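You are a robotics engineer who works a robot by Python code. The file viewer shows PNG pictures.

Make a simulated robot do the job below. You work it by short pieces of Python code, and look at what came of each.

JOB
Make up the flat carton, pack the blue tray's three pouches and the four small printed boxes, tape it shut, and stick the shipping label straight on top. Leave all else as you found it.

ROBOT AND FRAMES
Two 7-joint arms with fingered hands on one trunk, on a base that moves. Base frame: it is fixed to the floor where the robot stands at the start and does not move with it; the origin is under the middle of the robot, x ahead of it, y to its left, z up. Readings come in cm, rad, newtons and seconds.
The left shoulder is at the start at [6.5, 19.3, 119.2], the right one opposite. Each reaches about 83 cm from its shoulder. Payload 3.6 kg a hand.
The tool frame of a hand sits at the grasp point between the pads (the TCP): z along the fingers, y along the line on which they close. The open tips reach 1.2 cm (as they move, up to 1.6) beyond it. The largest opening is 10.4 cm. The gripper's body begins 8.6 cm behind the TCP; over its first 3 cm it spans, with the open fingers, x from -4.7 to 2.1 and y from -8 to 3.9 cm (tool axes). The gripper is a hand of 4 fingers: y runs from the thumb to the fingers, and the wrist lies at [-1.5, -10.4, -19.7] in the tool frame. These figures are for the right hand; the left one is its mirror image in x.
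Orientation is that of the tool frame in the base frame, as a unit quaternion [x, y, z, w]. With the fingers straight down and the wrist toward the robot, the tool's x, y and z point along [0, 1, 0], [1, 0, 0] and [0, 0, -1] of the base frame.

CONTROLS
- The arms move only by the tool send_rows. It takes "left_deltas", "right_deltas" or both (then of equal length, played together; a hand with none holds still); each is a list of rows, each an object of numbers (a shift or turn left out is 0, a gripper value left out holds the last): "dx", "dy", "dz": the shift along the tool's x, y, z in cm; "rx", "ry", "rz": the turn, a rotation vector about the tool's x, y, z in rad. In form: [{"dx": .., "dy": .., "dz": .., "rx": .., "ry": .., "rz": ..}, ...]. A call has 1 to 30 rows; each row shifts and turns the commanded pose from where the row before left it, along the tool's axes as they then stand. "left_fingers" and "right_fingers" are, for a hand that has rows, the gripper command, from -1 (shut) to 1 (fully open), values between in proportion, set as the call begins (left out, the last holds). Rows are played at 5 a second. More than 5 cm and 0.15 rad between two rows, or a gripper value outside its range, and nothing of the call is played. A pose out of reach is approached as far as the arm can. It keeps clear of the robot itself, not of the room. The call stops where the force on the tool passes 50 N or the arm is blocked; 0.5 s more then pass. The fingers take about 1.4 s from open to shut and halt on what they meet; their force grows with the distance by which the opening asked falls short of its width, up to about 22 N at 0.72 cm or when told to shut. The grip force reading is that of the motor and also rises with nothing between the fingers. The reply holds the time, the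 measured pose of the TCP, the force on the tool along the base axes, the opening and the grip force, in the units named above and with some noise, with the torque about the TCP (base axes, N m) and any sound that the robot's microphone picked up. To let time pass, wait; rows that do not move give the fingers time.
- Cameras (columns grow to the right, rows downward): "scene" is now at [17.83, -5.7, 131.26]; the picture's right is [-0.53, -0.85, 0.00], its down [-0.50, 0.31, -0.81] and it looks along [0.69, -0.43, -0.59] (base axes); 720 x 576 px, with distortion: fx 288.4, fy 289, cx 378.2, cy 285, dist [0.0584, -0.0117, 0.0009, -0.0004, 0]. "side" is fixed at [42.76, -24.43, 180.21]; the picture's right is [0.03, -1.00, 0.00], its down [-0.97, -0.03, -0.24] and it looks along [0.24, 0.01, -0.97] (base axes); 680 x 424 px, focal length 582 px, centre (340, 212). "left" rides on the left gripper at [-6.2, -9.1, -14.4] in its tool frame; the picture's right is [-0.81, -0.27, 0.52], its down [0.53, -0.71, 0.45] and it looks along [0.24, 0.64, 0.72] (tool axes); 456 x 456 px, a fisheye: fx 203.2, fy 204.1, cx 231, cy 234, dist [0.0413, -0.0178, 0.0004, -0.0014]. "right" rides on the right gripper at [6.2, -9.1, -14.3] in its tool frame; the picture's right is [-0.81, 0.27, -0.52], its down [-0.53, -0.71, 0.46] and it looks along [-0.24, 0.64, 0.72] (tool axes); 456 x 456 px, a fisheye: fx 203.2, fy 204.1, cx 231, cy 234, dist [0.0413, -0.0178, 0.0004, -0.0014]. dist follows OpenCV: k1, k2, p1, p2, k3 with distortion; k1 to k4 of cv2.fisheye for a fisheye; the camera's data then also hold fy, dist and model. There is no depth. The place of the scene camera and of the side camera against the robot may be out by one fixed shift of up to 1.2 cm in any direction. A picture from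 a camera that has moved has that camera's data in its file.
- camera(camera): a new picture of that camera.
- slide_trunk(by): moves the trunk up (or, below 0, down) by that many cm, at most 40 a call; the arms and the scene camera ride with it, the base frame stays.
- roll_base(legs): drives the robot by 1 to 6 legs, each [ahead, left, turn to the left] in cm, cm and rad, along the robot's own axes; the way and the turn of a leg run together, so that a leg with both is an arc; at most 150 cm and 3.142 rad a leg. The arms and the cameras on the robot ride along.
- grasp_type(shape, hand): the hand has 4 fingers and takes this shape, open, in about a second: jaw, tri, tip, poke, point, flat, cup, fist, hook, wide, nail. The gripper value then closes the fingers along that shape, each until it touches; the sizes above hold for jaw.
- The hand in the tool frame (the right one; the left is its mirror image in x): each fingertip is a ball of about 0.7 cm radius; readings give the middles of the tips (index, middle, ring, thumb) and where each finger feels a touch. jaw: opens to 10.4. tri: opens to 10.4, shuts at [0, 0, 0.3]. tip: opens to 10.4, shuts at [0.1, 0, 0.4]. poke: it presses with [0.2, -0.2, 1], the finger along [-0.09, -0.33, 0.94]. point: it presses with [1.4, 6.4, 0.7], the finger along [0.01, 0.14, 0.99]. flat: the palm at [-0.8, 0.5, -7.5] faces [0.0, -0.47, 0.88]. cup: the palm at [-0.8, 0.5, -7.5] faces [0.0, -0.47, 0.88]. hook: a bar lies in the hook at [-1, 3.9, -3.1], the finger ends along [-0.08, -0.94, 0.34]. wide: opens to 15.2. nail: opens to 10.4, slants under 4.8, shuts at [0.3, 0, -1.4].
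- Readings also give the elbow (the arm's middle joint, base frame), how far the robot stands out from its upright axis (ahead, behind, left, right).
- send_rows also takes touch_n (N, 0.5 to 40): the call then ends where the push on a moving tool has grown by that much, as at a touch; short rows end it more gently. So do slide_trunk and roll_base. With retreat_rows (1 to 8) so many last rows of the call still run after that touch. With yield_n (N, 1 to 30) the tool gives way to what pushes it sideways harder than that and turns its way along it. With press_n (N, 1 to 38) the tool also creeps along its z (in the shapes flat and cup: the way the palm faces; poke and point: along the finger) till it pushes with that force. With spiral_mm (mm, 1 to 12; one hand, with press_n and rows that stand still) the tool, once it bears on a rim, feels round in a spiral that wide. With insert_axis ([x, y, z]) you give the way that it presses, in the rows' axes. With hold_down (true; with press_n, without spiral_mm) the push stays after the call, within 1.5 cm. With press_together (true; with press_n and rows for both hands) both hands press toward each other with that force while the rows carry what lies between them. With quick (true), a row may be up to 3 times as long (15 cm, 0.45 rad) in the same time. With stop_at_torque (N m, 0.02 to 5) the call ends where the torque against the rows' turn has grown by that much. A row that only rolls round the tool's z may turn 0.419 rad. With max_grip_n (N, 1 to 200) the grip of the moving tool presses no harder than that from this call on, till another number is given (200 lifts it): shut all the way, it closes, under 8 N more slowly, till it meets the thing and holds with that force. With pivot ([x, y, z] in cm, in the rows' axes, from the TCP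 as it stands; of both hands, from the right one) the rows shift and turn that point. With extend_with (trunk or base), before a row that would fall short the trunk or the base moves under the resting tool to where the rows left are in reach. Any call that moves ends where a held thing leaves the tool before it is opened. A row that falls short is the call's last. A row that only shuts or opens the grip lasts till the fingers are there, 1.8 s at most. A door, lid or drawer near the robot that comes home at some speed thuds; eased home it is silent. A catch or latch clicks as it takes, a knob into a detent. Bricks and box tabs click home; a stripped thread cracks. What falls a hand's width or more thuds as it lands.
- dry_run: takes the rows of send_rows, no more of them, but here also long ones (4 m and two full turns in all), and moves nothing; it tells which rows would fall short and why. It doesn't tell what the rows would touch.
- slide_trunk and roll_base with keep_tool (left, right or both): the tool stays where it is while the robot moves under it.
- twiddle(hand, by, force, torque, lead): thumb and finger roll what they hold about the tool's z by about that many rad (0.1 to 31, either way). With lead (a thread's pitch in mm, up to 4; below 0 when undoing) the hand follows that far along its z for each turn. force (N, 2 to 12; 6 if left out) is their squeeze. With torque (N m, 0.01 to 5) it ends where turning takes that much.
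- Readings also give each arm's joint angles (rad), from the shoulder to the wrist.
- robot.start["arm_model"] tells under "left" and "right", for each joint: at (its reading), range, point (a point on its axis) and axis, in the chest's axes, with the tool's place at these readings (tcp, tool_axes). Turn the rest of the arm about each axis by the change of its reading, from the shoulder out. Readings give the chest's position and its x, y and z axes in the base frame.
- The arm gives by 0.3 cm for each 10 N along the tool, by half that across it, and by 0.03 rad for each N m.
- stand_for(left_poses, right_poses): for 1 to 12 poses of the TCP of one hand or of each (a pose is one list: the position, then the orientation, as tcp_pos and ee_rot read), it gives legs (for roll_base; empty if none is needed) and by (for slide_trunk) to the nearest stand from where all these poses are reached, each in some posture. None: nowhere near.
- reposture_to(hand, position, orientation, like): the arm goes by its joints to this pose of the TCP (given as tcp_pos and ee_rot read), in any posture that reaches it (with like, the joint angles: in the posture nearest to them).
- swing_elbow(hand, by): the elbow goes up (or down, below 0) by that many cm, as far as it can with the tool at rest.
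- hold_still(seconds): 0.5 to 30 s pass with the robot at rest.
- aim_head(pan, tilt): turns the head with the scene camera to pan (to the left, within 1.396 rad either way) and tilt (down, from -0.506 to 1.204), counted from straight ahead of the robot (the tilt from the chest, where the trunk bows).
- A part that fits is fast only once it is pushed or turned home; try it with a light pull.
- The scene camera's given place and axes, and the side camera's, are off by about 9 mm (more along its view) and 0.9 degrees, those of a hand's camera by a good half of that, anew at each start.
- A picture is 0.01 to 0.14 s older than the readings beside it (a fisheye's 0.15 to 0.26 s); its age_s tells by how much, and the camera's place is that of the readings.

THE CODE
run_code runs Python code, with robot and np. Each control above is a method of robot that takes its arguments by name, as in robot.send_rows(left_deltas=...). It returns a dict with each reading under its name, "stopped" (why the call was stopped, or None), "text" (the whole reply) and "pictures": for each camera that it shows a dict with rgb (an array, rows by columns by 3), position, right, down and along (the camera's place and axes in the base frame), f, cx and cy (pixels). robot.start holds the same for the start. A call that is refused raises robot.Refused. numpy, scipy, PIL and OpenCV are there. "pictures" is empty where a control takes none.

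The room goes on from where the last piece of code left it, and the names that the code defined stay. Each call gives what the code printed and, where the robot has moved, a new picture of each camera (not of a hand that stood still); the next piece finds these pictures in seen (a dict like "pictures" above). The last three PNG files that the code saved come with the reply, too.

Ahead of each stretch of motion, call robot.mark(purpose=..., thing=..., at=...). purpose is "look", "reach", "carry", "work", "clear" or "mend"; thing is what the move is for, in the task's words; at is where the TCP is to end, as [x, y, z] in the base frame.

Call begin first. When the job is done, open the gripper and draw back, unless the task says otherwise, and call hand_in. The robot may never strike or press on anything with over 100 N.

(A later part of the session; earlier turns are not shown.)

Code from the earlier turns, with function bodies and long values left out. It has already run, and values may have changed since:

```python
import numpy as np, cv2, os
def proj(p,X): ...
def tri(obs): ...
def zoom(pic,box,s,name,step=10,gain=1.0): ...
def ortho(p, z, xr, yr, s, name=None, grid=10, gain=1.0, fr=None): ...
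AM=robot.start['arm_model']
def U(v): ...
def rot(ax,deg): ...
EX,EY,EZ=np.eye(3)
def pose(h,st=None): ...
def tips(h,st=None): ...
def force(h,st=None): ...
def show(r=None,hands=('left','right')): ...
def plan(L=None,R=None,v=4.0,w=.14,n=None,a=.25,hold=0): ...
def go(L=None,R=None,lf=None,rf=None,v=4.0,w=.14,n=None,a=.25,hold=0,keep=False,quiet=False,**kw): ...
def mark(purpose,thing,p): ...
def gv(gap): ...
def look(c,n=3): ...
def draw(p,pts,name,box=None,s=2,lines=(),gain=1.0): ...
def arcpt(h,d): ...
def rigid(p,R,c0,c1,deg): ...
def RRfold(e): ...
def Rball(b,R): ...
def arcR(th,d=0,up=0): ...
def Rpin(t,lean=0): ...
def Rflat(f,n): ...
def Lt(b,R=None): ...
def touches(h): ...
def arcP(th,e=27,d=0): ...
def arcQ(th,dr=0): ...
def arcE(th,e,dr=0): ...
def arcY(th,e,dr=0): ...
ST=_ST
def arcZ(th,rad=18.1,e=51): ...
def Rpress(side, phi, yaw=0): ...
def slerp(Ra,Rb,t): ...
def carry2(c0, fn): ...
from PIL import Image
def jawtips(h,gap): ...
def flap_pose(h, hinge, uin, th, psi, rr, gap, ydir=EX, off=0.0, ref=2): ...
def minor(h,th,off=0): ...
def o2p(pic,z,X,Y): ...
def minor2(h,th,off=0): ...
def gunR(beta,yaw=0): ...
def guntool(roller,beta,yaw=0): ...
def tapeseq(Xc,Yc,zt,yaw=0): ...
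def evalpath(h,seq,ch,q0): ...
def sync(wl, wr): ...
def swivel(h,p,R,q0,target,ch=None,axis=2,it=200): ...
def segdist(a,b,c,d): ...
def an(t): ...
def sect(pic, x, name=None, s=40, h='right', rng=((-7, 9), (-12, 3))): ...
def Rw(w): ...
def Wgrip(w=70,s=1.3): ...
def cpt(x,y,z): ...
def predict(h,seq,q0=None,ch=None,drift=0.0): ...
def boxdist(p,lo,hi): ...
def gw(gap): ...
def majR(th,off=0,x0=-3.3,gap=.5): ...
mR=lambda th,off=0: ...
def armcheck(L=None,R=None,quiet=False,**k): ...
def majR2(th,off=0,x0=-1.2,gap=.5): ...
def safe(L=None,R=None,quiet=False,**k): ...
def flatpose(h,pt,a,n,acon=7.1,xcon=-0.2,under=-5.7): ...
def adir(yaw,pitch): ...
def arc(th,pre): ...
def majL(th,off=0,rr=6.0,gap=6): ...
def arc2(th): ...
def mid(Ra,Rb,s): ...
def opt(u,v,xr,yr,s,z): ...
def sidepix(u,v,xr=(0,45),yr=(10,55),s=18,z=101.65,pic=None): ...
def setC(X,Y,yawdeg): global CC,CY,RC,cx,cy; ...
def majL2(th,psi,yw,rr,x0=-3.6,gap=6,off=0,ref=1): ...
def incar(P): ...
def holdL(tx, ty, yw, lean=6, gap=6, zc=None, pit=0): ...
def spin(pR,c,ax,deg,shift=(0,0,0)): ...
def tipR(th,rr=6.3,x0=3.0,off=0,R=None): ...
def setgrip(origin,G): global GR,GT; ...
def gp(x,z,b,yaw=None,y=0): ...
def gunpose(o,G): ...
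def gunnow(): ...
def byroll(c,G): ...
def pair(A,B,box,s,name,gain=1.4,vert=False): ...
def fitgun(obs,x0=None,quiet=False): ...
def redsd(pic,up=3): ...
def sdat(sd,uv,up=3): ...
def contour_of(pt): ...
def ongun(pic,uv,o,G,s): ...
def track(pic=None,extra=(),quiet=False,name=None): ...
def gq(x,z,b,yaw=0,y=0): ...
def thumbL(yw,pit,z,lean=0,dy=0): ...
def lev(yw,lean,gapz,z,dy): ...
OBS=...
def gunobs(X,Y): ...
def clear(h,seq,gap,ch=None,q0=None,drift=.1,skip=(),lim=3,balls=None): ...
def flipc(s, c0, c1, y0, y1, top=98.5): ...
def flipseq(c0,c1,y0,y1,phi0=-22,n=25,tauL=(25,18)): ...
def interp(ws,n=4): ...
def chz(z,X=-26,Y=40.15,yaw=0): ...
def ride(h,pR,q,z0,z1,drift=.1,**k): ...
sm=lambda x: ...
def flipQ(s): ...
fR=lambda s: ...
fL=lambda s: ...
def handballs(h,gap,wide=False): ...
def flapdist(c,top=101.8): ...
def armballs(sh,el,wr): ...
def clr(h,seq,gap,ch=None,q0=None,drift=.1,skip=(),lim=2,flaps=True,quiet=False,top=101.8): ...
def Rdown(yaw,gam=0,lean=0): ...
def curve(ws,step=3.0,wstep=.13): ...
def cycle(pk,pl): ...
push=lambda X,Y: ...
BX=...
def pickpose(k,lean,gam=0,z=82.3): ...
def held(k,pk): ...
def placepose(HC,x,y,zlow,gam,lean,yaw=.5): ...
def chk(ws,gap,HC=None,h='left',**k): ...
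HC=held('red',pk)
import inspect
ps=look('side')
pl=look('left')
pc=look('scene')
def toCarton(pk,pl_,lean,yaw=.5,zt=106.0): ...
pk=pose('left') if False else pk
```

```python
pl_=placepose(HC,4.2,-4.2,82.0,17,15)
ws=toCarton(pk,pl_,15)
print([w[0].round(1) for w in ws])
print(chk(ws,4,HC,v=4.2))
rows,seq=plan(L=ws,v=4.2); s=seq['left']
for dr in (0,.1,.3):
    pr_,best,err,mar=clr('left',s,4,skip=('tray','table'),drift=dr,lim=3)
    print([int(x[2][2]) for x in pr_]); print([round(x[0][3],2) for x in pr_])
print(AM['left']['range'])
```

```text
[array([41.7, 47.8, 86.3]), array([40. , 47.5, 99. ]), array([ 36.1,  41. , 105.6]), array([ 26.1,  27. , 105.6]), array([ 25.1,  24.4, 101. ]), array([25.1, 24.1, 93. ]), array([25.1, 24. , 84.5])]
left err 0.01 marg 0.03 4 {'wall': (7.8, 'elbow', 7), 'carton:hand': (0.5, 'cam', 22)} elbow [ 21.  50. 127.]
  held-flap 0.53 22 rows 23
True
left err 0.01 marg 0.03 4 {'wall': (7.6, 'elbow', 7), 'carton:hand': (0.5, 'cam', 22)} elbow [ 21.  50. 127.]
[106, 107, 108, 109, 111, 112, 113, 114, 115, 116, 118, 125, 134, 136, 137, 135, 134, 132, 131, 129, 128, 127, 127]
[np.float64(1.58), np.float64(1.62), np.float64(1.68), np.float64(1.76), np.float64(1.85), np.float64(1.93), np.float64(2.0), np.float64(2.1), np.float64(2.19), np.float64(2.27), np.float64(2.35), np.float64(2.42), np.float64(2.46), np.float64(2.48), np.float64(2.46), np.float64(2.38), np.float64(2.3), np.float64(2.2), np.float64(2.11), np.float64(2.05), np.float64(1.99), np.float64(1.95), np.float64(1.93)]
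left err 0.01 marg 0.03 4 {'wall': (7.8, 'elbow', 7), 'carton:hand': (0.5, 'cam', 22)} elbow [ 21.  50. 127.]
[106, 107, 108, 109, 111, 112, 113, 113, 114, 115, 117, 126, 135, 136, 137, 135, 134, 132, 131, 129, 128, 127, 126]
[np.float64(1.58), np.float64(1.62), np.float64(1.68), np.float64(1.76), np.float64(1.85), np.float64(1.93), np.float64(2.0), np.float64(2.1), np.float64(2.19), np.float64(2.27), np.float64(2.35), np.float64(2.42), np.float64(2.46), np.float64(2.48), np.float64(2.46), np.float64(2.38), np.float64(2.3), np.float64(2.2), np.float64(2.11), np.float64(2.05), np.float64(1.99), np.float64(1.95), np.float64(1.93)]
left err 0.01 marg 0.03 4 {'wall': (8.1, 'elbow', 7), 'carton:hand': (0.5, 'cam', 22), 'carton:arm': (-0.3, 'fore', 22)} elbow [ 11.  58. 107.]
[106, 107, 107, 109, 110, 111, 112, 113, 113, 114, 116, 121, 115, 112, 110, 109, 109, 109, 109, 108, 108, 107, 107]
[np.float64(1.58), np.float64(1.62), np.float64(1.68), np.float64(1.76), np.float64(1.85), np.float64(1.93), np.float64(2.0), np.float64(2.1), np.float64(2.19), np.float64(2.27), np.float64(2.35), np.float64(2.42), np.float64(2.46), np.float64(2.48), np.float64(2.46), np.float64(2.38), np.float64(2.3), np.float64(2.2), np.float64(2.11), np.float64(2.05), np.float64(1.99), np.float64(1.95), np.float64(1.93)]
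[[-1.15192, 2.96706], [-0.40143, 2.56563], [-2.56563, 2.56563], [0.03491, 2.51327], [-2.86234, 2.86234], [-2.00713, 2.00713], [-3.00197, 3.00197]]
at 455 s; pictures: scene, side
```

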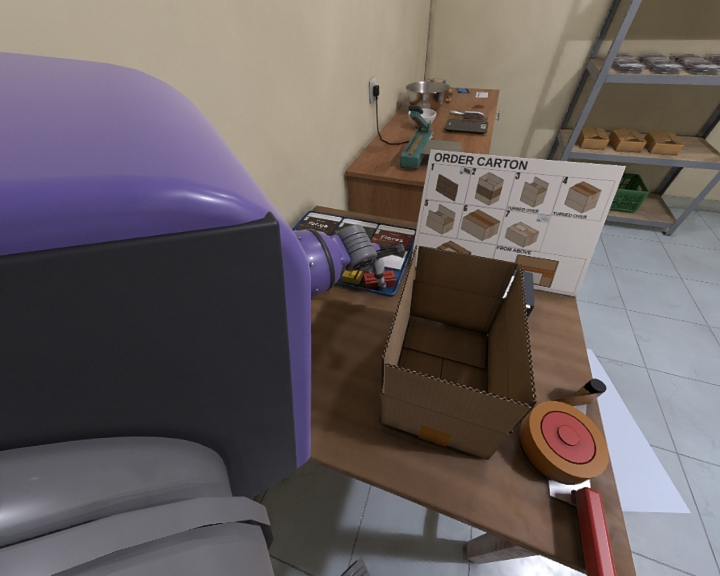

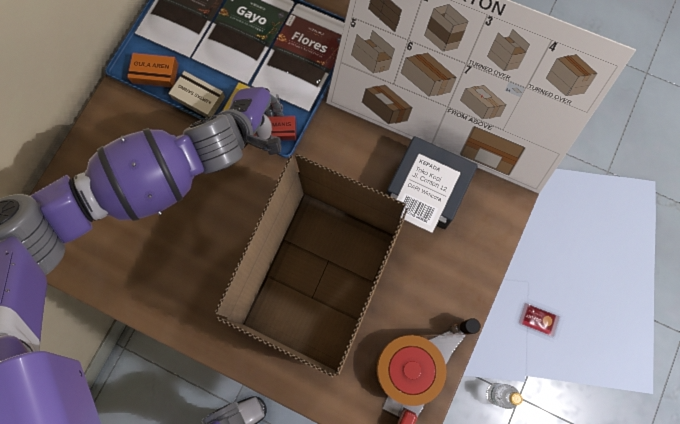

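```python
mark('carry','red box',pl_[0])
r=go(L=ws[:5],v=4.2,quiet=True); print(r['stopped'],ST['left_elbow'],np.round(ST['left_joint angles'],2))
if not r['stopped']:
    rows,seq=plan(L=ws[5:],v=3); 
    b=[clr('left',seq['left'],4,skip=('tray','table'),drift=d,lim=3)[1] for d in (0,.3)]
    if min(x['carton:arm'][0] for x in b)>.5:
        r=go(L=ws[5:],v=3.0,quiet=True); print(r['stopped'])
show(hands=('left',))
```

```text
None [64.96, 4.45, 134.78] [-0.56  2.15  0.54  2.38  0.72 -1.23  2.34]
left err 0.01 marg 0.12 1 {'carton:hand': (0.5, 'cam', 6)} elbow [ 21.  50. 127.]
left err 0.00 marg 0.1 1 {'carton:hand': (0.5, 'cam', 6)} elbow [ 21.  51. 126.]
None
left p [24.99 24.27 84.4 ] z [-0.29 -0.24 -0.93] y [ 0.96 -0.07 -0.28] F [ 0.24 -0.77 -0.8 ] M [0.02 0.01 0.02] gap 3.27 grip 9.8
    q [-1.03  2.24  0.52  1.93  0.65 -0.64  2.35] elbow [ 21.17  49.85 127.76]
at 462 s; pictures: scene, left, side
```

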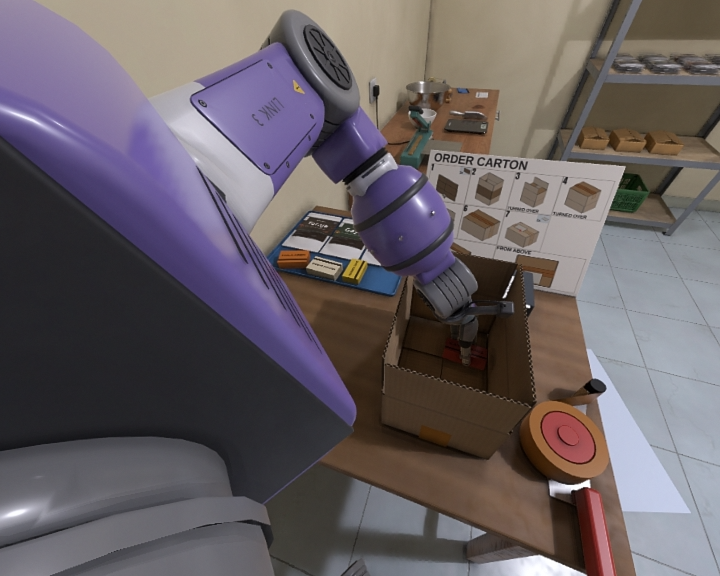

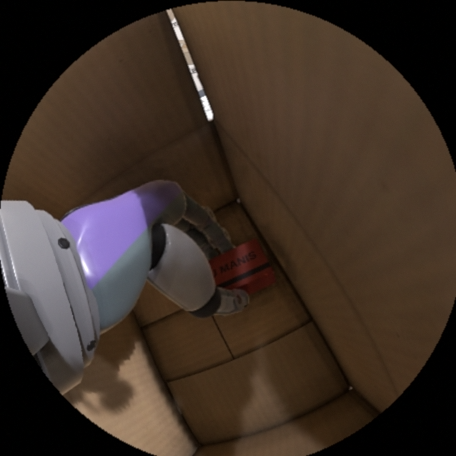

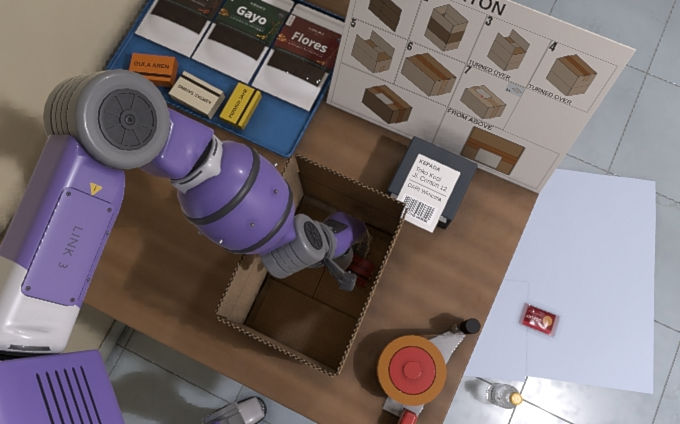

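```python
pin=look('left'); zoom(pin,(100,130,400,456),3,'l.png',gain=1.8)
draw(pin,[cpt(a*12.4,b*8.95,80.6) for a in(-1,1) for b in(-1,1)]+list(pose('left')[0]+HC@pose('left')[1].T),'l2.png',box=(100,130,400,456),s=3,gain=1.8)
for lean in (8,11,13,15):
  for gam in (3,8,12,17):
    p_=placepose(HC,4.2,-4.1,80.8,gam,lean)
    b=clr('left',interp([pose('left'),p_],3),4.6,skip=('tray','table'),drift=0,quiet=True)
    print(lean,gam,p_[0].round(1),b[1]['carton:hand'],b[1]['carton:arm'],b[3].min().round(2))
```

```text
8 3 [25.  24.  83.3] (-1.7, 'cam', 2) (3.9, 'fneck', 1) 0.03
8 8 [25.  24.  83.4] (-1.6, 'cam', 2) (4.1, 'fneck', 0) 0.05
8 12 [25.1 24.  83.5] (-1.6, 'cam', 2) (4.3, 'fneck', 0) 0.09
8 17 [25.1 24.  83.6] (-1.6, 'cam', 2) (4.4, 'fneck', 0) 0.13
11 3 [25.  24.  83.1] (-0.8, 'cam', 2) (3.2, 'fneck', 1) 0.03
11 8 [25.  24.  83.3] (-0.8, 'cam', 2) (3.5, 'fneck', 2) 0.03
11 12 [25.1 24.  83.3] (-0.7, 'cam', 2) (3.8, 'fneck', 2) 0.06
11 17 [25.1 24.  83.4] (-0.7, 'cam', 2) (4.1, 'fneck', 0) 0.11
13 3 [25.  24.1 83. ] (-0.3, 'cam', 2) (2.6, 'fneck', 2) 0.03
13 8 [25.  24.1 83.1] (-0.2, 'cam', 2) (2.8, 'fneck', 2) 0.03
13 12 [25.1 24.1 83.2] (-0.1, 'cam', 2) (3.1, 'fneck', 2) 0.04
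13 17 [25.1 24.1 83.3] (-0.0, 'cam', 2) (3.7, 'fneck', 2) 0.09
15 3 [25.  24.1 82.9] (0.3, 'cam', 2) (2.0, 'fneck', 2) 0.03
15 8 [25.  24.1 83. ] (0.4, 'cam', 2) (2.3, 'fneck', 2) 0.03
15 12 [25.1 24.1 83.1] (0.5, 'cam', 2) (2.5, 'fneck', 2) 0.03
15 17 [25.1 24.1 83.3] (0.6, 'cam', 2) (3.0, 'fneck', 2) 0.07
at 462 s; pictures: l.png, l2.png
```

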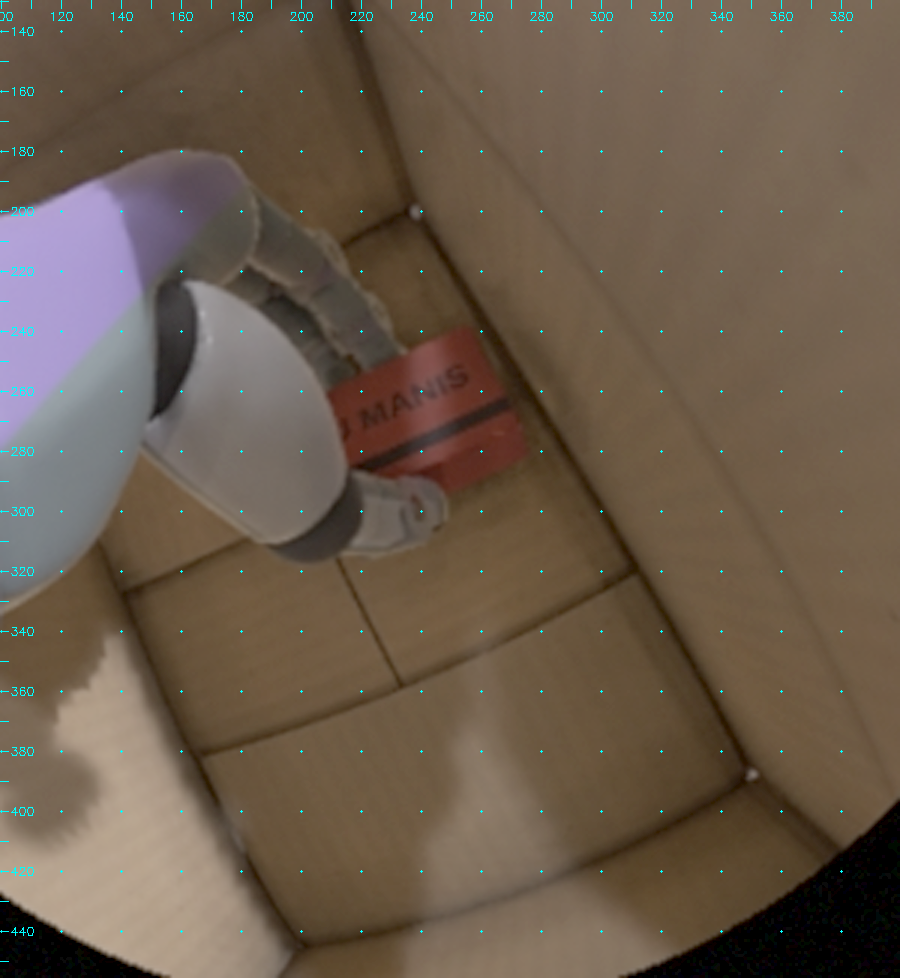

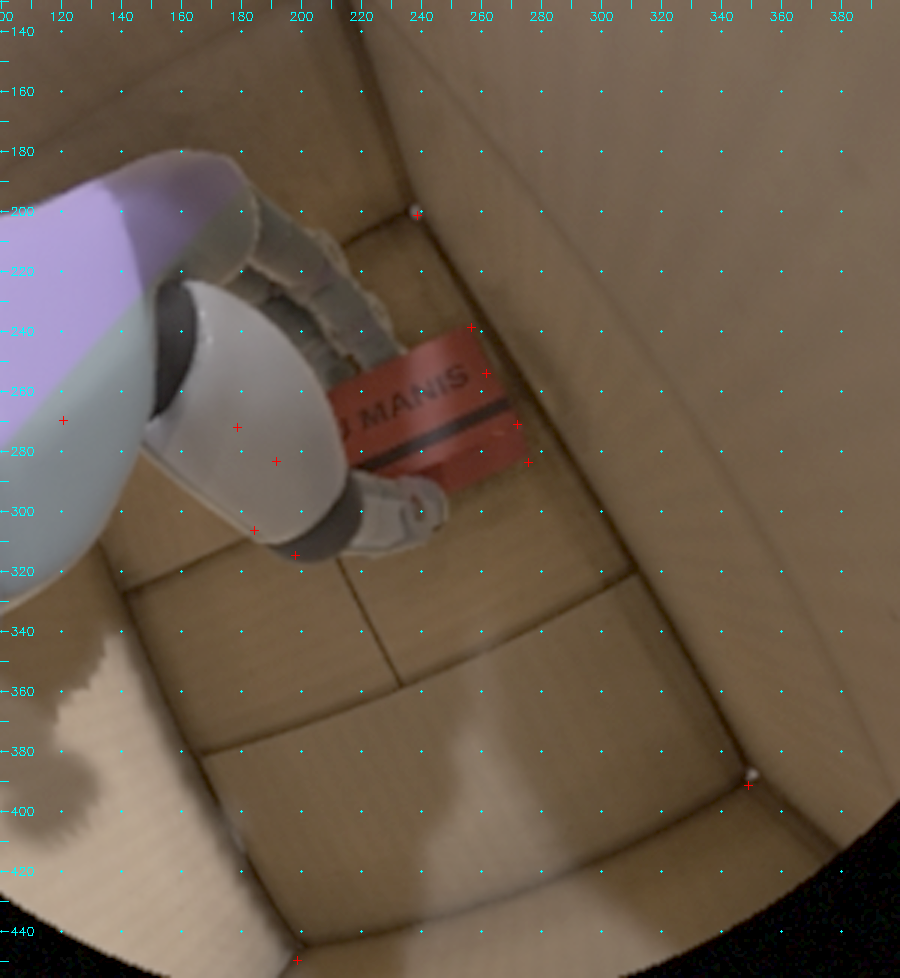

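```python
ps=look('side')
im=ortho(ps,83,(34,52),(42,84),24,'o.png',grid=2)
im=Image.open('o.png'); im=np.array(im)
for k,(X,Y,yw,w,l) in BX.items():
    c=np.array([[a*w/2,b*l/2,0] for a,b in((1,1),(1,-1),(-1,-1),(-1,1))])@rot(EZ,yw).T+[X+.25,Y,0]
    cv2.polylines(im,[np.int32(np.c_[(84-c[:,1])*24,(52-c[:,0])*24])],True,(255,0,255),1)
Image.fromarray(im).save('o.png')
pl_=placepose(HC,5.4,-4.1,80.75,12,15)
print(chk([pl_],4.8,None,v=1.5),pl_[0])
def fromCarton(pl_,pk,lean,yaw=.5,zt=104.6):
    a=pk[0]; b=pl_[0]; Rh=Rdown(yaw,-14,lean*.6)
    return [(np.r_[b[:2],b[2]+3],pl_[1]),(np.r_[b[:2]+[0,.15],93],mid(Rdown(yaw,-3,lean*.8),pl_[1],.75)),(np.r_[b[:2]+[0,.4],101],Rdown(yaw,-3,lean*.8)),(np.r_[b[:2]+[1.0,3.0 if b[1]<28 else 1.0],zt],Rh),(np.r_[a[0]*.55+b[0]*.45,max(42,a[1]*.45+b[1]*.55),zt],Rh),(np.r_[a[0]-2.0,a[1]-.2*(a[1]-44),97],mid(pk[1],Rh,.45)),(a+[-.2,0,5],pk[1])]
pk2=pickpose('cream',-6,0,82.5)
ws=[pl_]+fromCarton(pl_,pk2,15)+[pk2]
print(chk(ws,7,None,v=4.2))
rows,seq=plan(L=ws,v=4.2); pr_=predict('left',seq['left']); print([x[2].round().astype(int).tolist() for x in pr_][::2]); print(pr_[-1][0].round(2))
```

```text
left err 0.04 marg 0.03 1 {'carton:hand': (0.4, 'k3', 1)} elbow [ 21.  49. 126.]
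True [26.28 24.13 83.09]
left err 0.01 marg 0.03 1 {'wall': (6.1, 'elbow', 18), 'carton:hand': (-0.2, 'k3', 2)} elbow [  3.  68. 110.]
False
[[21, 49, 127], [21, 50, 127], [20, 52, 130], [19, 54, 134], [18, 54, 136], [16, 61, 134], [11, 66, 135], [8, 66, 140], [7, 67, 140], [8, 67, 138], [11, 66, 134], [13, 66, 129], [12, 67, 125]]
[-0.34  1.58 -0.22  1.35  0.66 -0.27  1.34]
at 462 s; pictures: scene, side, o.png
```

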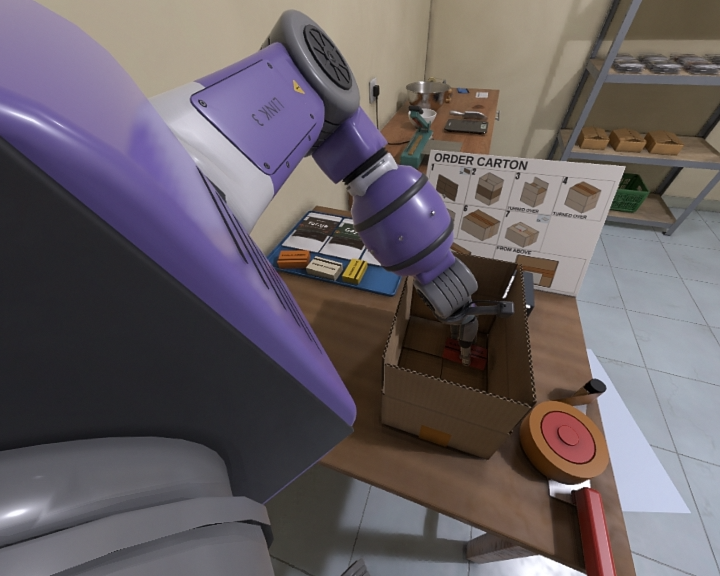

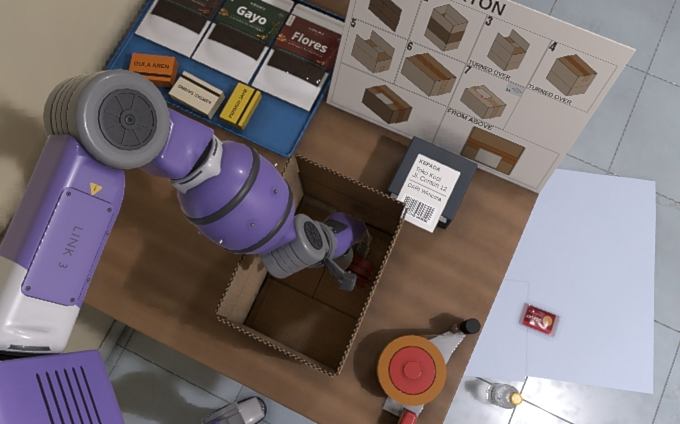

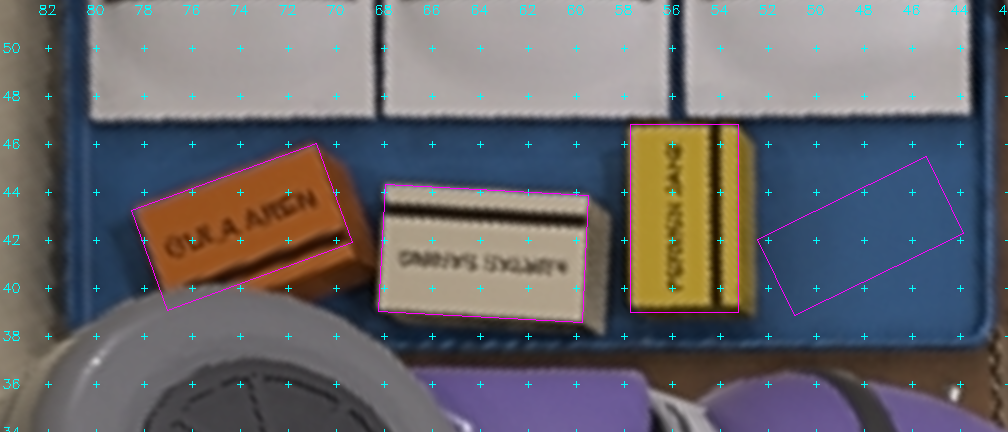

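```python
print(ps['position'])
mark('carry','red box',pl_[0])
r=go(L=[pl_],v=1.2,quiet=True,touch_n=3); print(r['stopped'],force('left') if callable(force) else '')
mark('clear','red box',cpt(5.4,-4,101))
r=go(L=[pose('left')],lf=gv(4.9),n=2,quiet=True); print(r['stopped'],ST['left_finger_gap'])
w2=fromCarton(pl_,pk2,15)
assert chk(w2[:3],4.9,None,v=4.2)
r=go(L=w2[:3],v=4.2,quiet=True); print(r['stopped'],ST['left_elbow'])
pin=r['pictures'].get('left')
if not r['stopped']:
    mark('reach','cream box',pk2[0])
    if chk(w2[3:],7.2,None,v=4.2):
        r=go(L=w2[3:],lf=gv(7.2),v=4.2,quiet=True); print(r['stopped'])
show(hands=('left',))
```

```text
[ 10.75  18.91 180.66]
None [ 0.01 -0.98 -0.6 ]
None 4.79
left err 0.00 marg 0.09 1 {'carton:hand': (0.4, 'k3', 0)} elbow [ 19.  54. 135.]
None [64.74, 3.59, 136.54]
left err 0.01 marg 0.07 4 {'carton:hand': (0.9, 'thumb', 6)} elbow [ 12.  66. 129.]
None
left p [40.67 63.45 87.63] z [ 0.01  0.1  -0.99] y [ 1.   -0.05  0.  ] F [-0.16 -0.85 -0.4 ] M [ 0.   -0.03 -0.01] gap 7.16 grip 0.1
    q [-0.02  1.82 -0.7   1.5   0.38 -0.21  1.85] elbow [ 12.51  65.49 130.34]
at 471 s; pictures: scene, left, side
```

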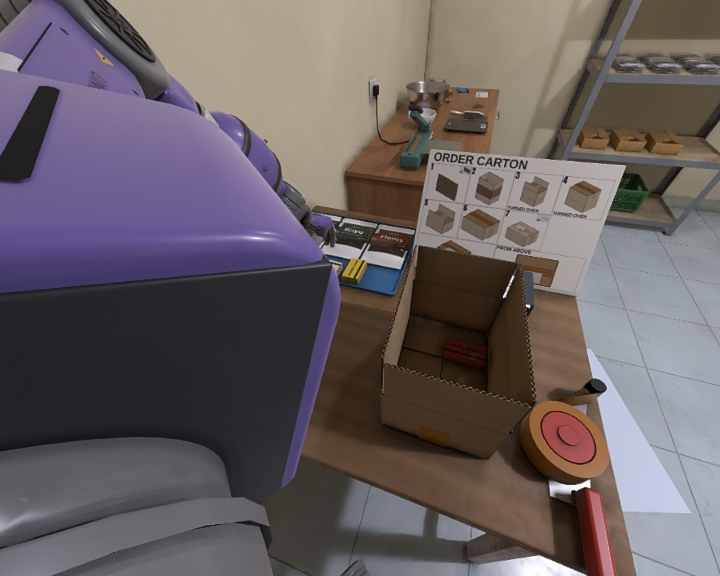

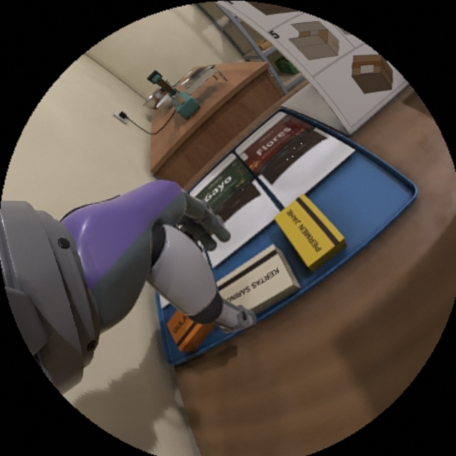

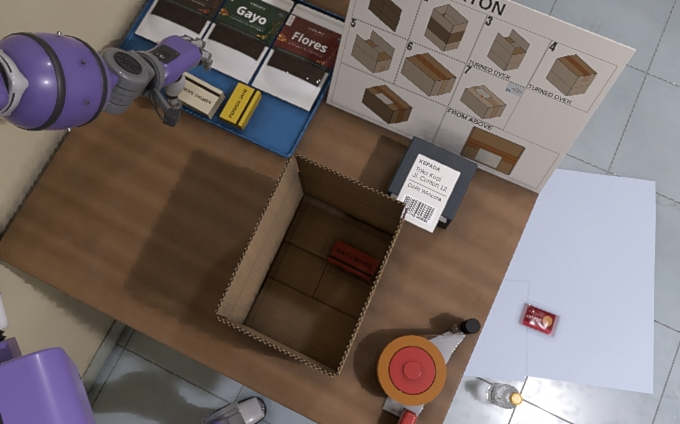

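```python
pl=look('left'); ps=look('side')
def boxlines(k,z0=80.3,z1=83):
    X,Y,yw,w,l=BX[k]; c=np.array([[a*w/2,b*l/2,0] for a,b in((1,1),(1,-1),(-1,-1),(-1,1))])@rot(EZ,yw).T+[X,Y,0]
    return [(c[i]+[0,0,z1],c[(i+1)%4]+[0,0,z1]) for i in range(4)]+[(c[i]+[0,0,z0],c[i]+[0,0,z1]) for i in range(4)]
draw(pl,[],'l.png',box=(150,180,370,370),s=5,lines=boxlines('cream')+boxlines('yellow')+boxlines('orange'))
ortho(ps,83.4,(5,36),(16,42),24,'o.png',grid=2,gain=1.8);
```

```text
at 471 s; pictures: l.png, o.png
```

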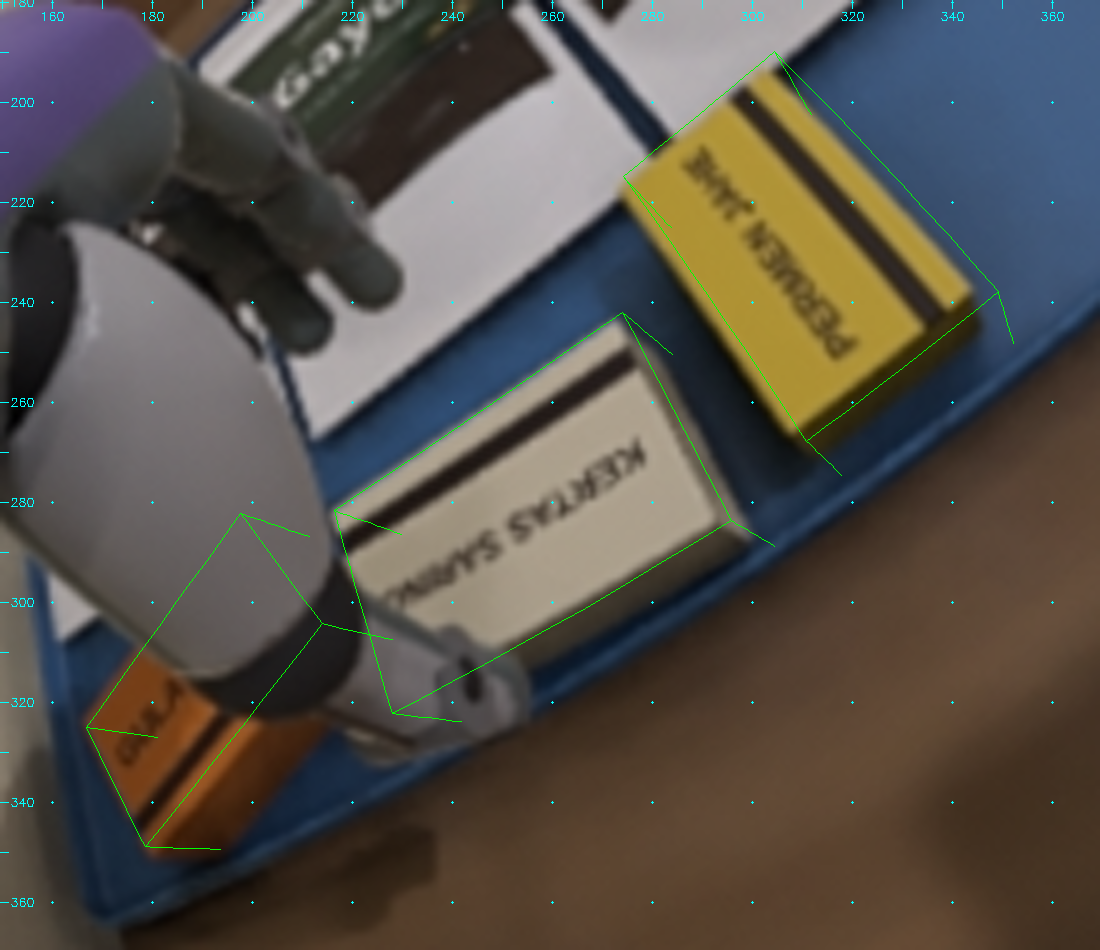

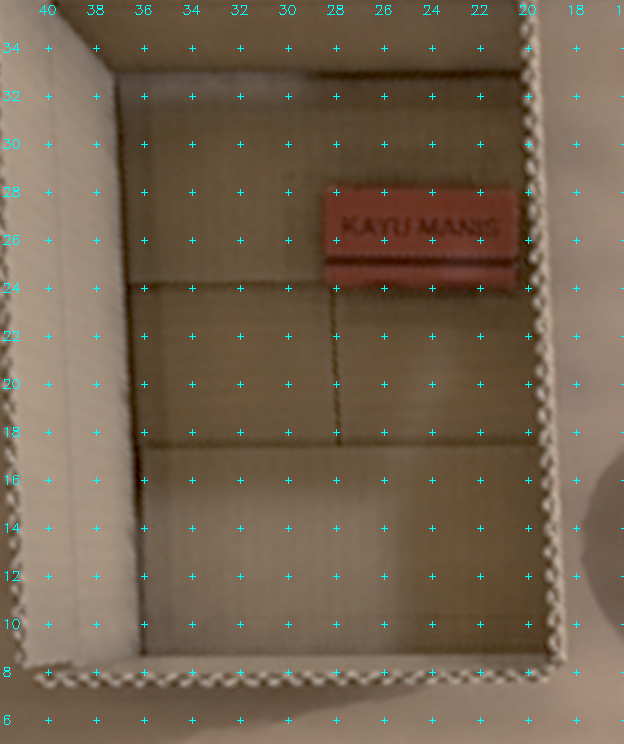

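```python
def sidepx(X,Y,z=83): return proj(ps,np.array([X,Y,z]))
for nm,uv,XY in [('y farL',(274,218),(46.85,57.75)),('y farR',(302,193.5),(46.85,53.25)),('y nearR',(344,238),(39.0,53.25)),('y nearL',(308,267),(39.0,57.75)),('c farR',(274,242.5),(43.9,59.5)),('c nearR',(295.5,283.5),(38.6,59.75)),('c farL',(217,281.5),(44.35,67.95)),('o nearL',(179,349),(39.1,77.0)),('o farL',(167,324),(43.25,78.5))]:
    print(nm,tri([(pl,uv),(ps,sidepx(*XY))]))
```

```text
y farL (array([47.24, 58.16, 81.8 ]), [0.08, 0.08])
y farR (array([47.22, 53.61, 81.97]), [0.01, 0.01])
y nearR (array([39.26, 53.51, 82.34]), [0.07, 0.07])
y nearL (array([39.17, 57.97, 82.46]), [0.02, 0.02])
c farR (array([44.06, 59.68, 82.35]), [0.09, 0.09])
c nearR (array([38.65, 59.91, 82.48]), [0.11, 0.11])
c farL (array([44.67, 68.45, 82.05]), [0.02, 0.02])
o nearL (array([39.01, 77.14, 82.8 ]), [0.15, 0.15])
o farL (array([43.28, 78.68, 82.74]), [0.06, 0.06])
at 471 s; pictures: none, as the robot has not moved
```

```python
p,R=pose('left'); print((tips('left')-p)@R)
for g in (3.3,5.3,7.2): print(g,jawtips('left',g).round(2).tolist())
draw(pl,[],'l.png',box=(230,230,370,350),s=7,lines=[((38.3,52,81.1),(38.3,68,81.1)),((38.0,52,80.05),(38.0,68,80.05))],gain=1.5)
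im=ortho(ps,81.1,(35,43),(50,72),44,'o.png',grid=1,gain=1.4)
```

```text
[[-0.5   4.35  0.31]
 [ 1.11  4.2   0.37]
 [ 2.74  4.34  0.08]
 [ 0.01 -4.45  0.31]]
3.3 [[-0.6, 2.35, 0.37], [1.1, 2.35, 0.4], [2.73, 2.45, 0.0], [-0.0, -2.45, 0.27]]
5.3 [[-0.6, 3.35, 0.35], [1.1, 3.35, 0.4], [2.75, 3.45, 0.0], [-0.0, -3.45, 0.25]]
7.2 [[-0.6, 4.3, 0.33], [1.1, 4.3, 0.4], [2.77, 4.4, 0.0], [-0.0, -4.4, 0.23]]
at 471 s; pictures: l.png, o.png
```

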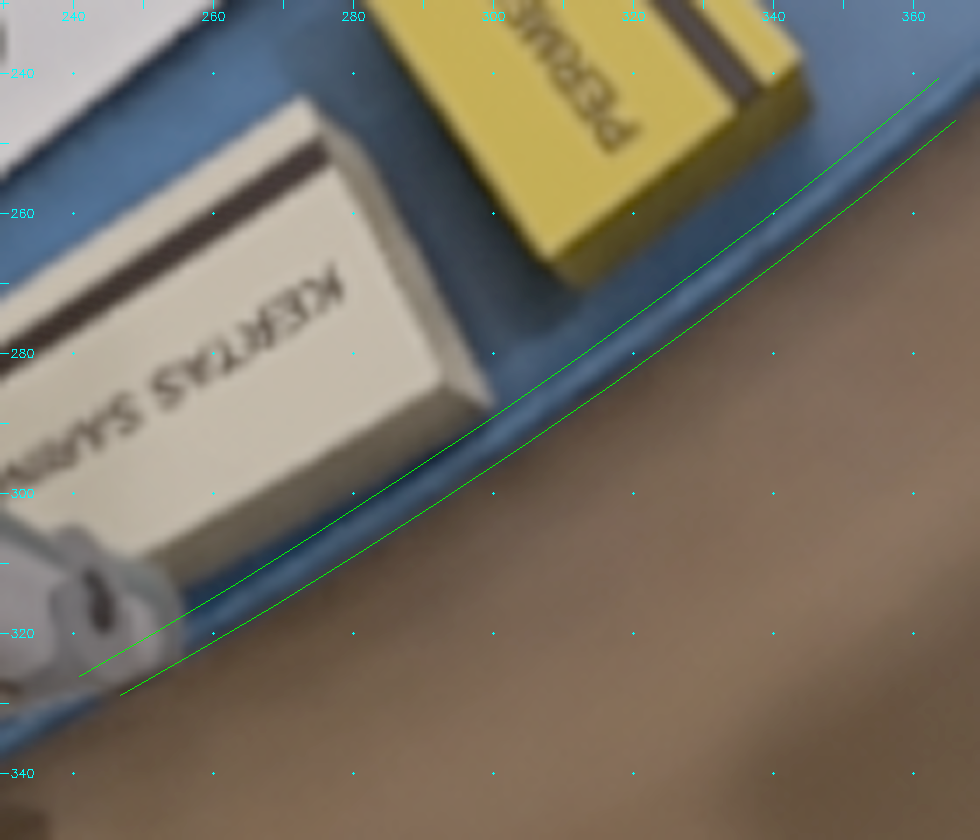

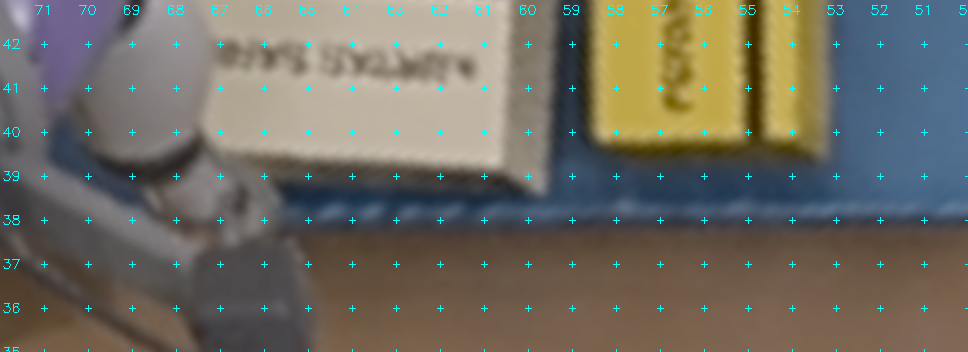

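```python
BX['cream']=(41.35,64.05,-3,5.35,8.6); BH={'cream':82.45,'yellow':82.25,'orange':82.85,'red':83}
def held(k,pk):
    X,Y,yw,w,l=BX[k]; c=np.array([[a*w/2,b*l/2,zz] for a in(-1,1) for b in(-1,1) for zz in(80.3,BH[k])])@rot(EZ,yw).T+[X,Y,0]
    return (c-pk[0])@pk[1]
pk=pickpose('cream',-6,4,82.1)
mark('reach','cream box',pk[0])
r=go(L=[pk],v=2.2,quiet=True,touch_n=3); print(r['stopped']); show(hands=('left',)); print(tips('left').round(2))
if not r['stopped']:
    r=go(L=[pk],lf=-1,n=3,max_grip_n=10,quiet=True); show(hands=('left',)); print(tips('left').round(2),ST.get('left_touch'))
```

```text
None
left p [41.4  63.69 81.99] z [-0.06  0.11 -0.99] y [ 1.   -0.05 -0.07] F [-0.13  0.05  0.  ] M [ 0.01  0.   -0.04] gap 7.16 grip 0.0
    q [-0.79  1.8  -0.04  1.28  0.61 -0.12  1.69] elbow [ 15.34  63.29 125.8 ]
[[45.69 63.02 81.33]
 [45.62 64.63 81.45]
 [45.87 66.22 81.9 ]
 [36.95 63.94 81.99]]
left p [41.5  63.74 82.14] z [-0.06  0.11 -0.99] y [ 1.   -0.05 -0.07] F [ 0.09  0.04 -0.2 ] M [-0.01  0.    0.01] gap 4.58 grip 10.3
    q [-0.78  1.8  -0.05  1.28  0.61 -0.11  1.69] elbow [ 15.48  63.12 126.06]
[[44.21 63.06 81.51]
 [44.3  64.7  81.73]
 [44.36 66.29 82.22]
 [38.08 63.82 82.07]] [[-0.56, 2.42, 0.44], [1.09, 2.32, 0.36], [2.75, 2.18, 0.1], [-0.11, -2.92, 0.33]]
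at 476 s; pictures: scene, left, side
```

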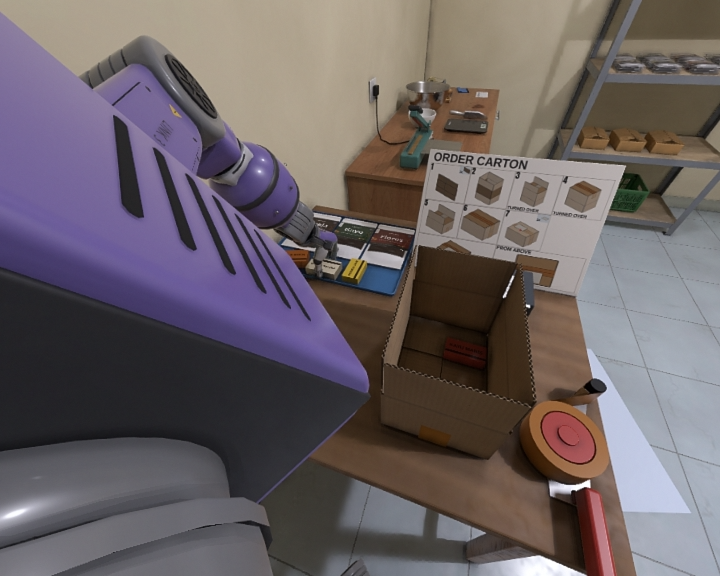

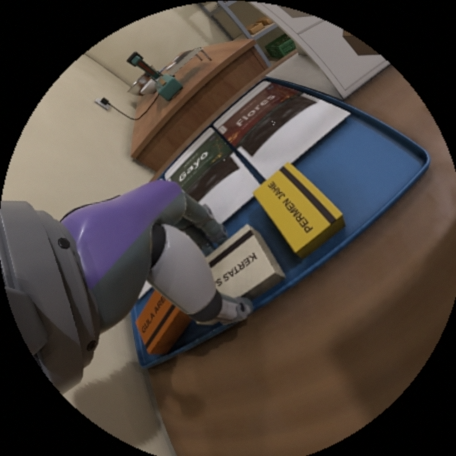

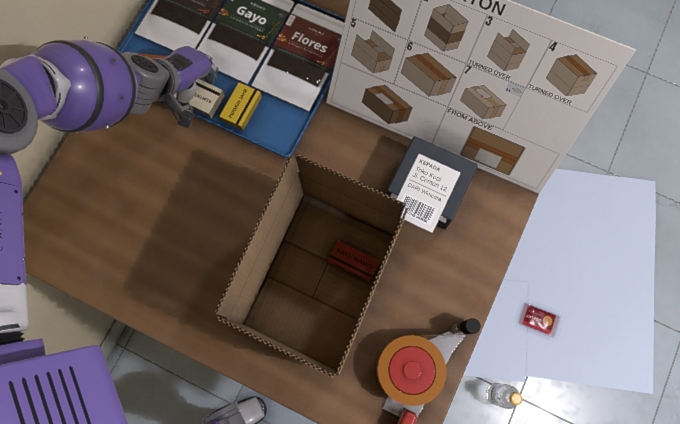

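```python
pl=look('left'); ps=look('side')
draw(pl,list(tips('left')),'l.png',box=(150,180,330,350),s=6,lines=boxlines('cream',z1=82.45),gain=1.3)
ortho(ps,82.45,(34,50),(52,74),40,'o.png',grid=1,gain=1.3);
```

```text
at 476 s; pictures: l.png, o.png
```

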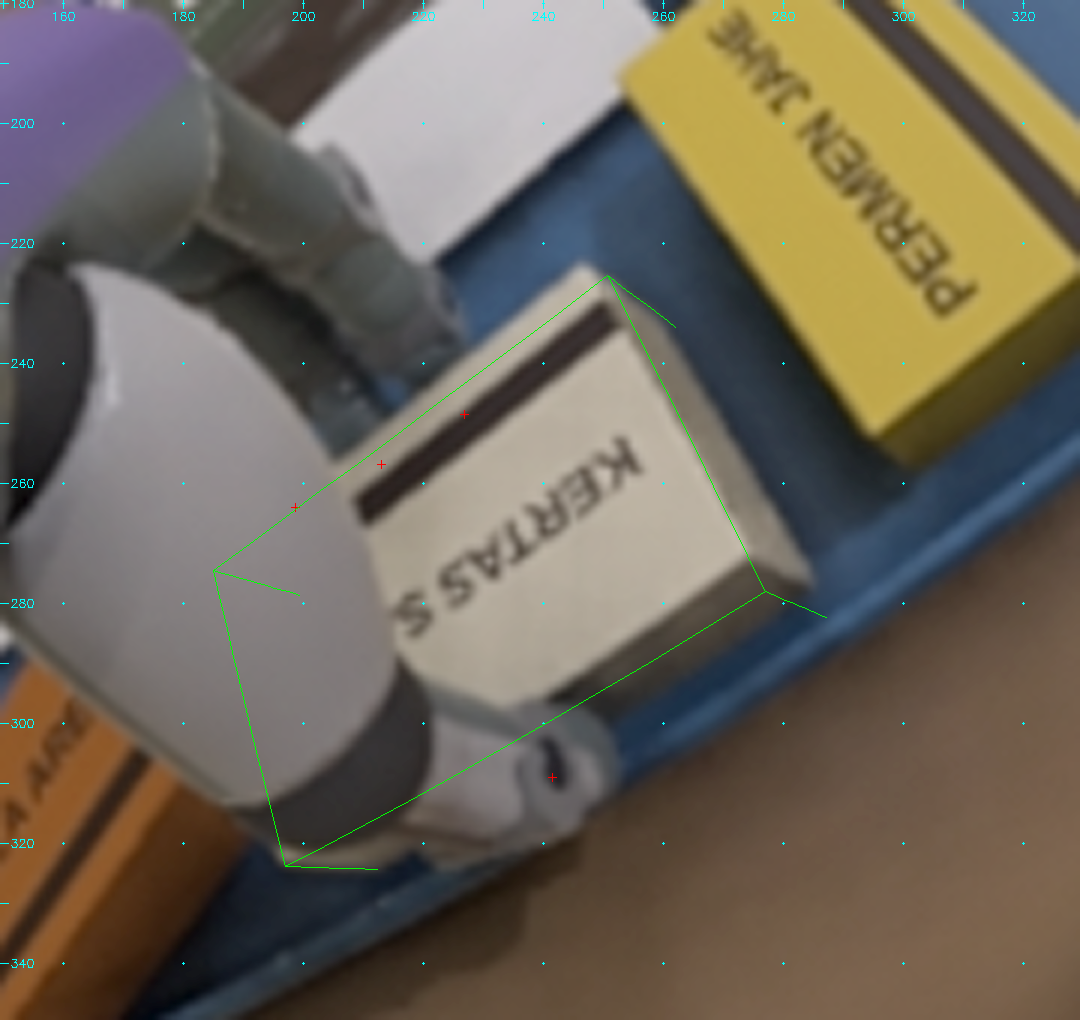

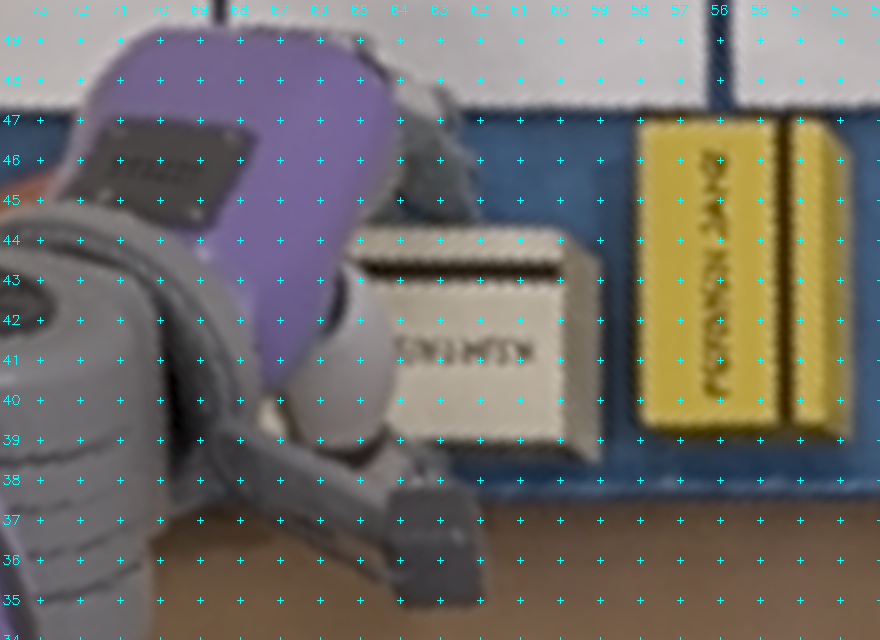

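```python
BX['cream']=(41.4,64.15,0,5.3,8.55)
pk=pose('left'); HC=held('cream',pk)
for lean in (-6,-3,0):
  for gam in (4,10):
    pl_=placepose(HC,5.2,4.35,80.75,gam,lean,yaw=-2.5)
    ws=toCarton(pk,pl_,lean,yaw=-2.5)
    print(lean,gam,pl_[0].round(1),chk(ws,6.2,HC,v=4.2))
print([w[0].round(1) for w in ws])
```

```text
left err 2.37 marg 0.03 4 {'carton:hand': (0.5, 'k3', 26), 'carton:arm': (-1.9, 'fneck', 26)} elbow [ 10.  60. 107.]
  held-flap 0.0 18 rows 27
-6 4 [25.7 32.5 82.6] False
left err 2.13 marg 0.03 4 {'carton:hand': (0.1, 'k3', 25), 'carton:arm': (-0.9, 'fneck', 26)} elbow [ 11.  60. 107.]
  held-flap 0.0 18 rows 27
-6 10 [25.8 32.5 82.9] False
left err 2.79 marg 0.03 4 {'carton:hand': (-0.4, 'wrist', 26), 'carton:arm': (-1.4, 'fneck', 26)} elbow [ 10.  61. 108.]
  held-flap 0.0 18 rows 27
-3 4 [25.7 32.5 82.8] False
left err 2.54 marg 0.03 4 {'carton:hand': (0.1, 'k3', 24), 'carton:arm': (-0.6, 'fneck', 26)} elbow [ 11.  61. 108.]
  held-flap 0.0 18 rows 27
-3 10 [25.8 32.5 83.1] False
left err 3.20 marg 0.03 4 {'carton:hand': (-1.3, 'wrist', 26), 'carton:arm': (-0.6, 'fneck', 26)} elbow [ 10.  62. 109.]
  held-flap 0.0 18 rows 27
27 rows: left hand would fall short: row 17 (row 17: joint 4 at its end (1 is at the shoulder); short by 0.9 cm and 0.0 rad; another posture of the arm reaches the last pose; with extend_with the robot looks for a place from which the rows are in reach)
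left fingertips at the last pose, as now bent (base frame): [[65.0, -20.0, 82.5], [65.8, -18.5, 82.5], [66.5, -17.0, 83.0], [59.8, -16.8, 83.1]]
0 4 [25.7 32.6 83.1] False
left err 2.94 marg 0.03 4 {'carton:hand': (-0.5, 'wrist', 26), 'carton:arm': (0.1, 'fneck', 26)} elbow [ 11.  62. 110.]
  held-flap 0.0 18 rows 27
27 rows: left hand would fall short: row 17 (row 17: joint 4 at its end (1 is at the shoulder); short by 0.6 cm and 0.0 rad; another posture of the arm reaches the last pose; with extend_with the robot looks for a place from which the rows are in reach)
left fingertips at the last pose, as now bent (base frame): [[65.0, -20.0, 82.5], [65.8, -18.5, 82.5], [66.5, -17.1, 82.9], [59.8, -16.8, 83.7]]
0 10 [25.8 32.6 83.3] False
[array([41.2, 63.7, 86.1]), array([39.5, 61.8, 99. ]), array([ 36. ,  48.2, 105.6]), array([ 26.8,  33.6, 105.6]), array([ 25.8,  33. , 101. ]), array([25.8, 32.7, 93. ]), array([25.8, 32.6, 83.3])]
at 476 s; pictures: scene, side
```

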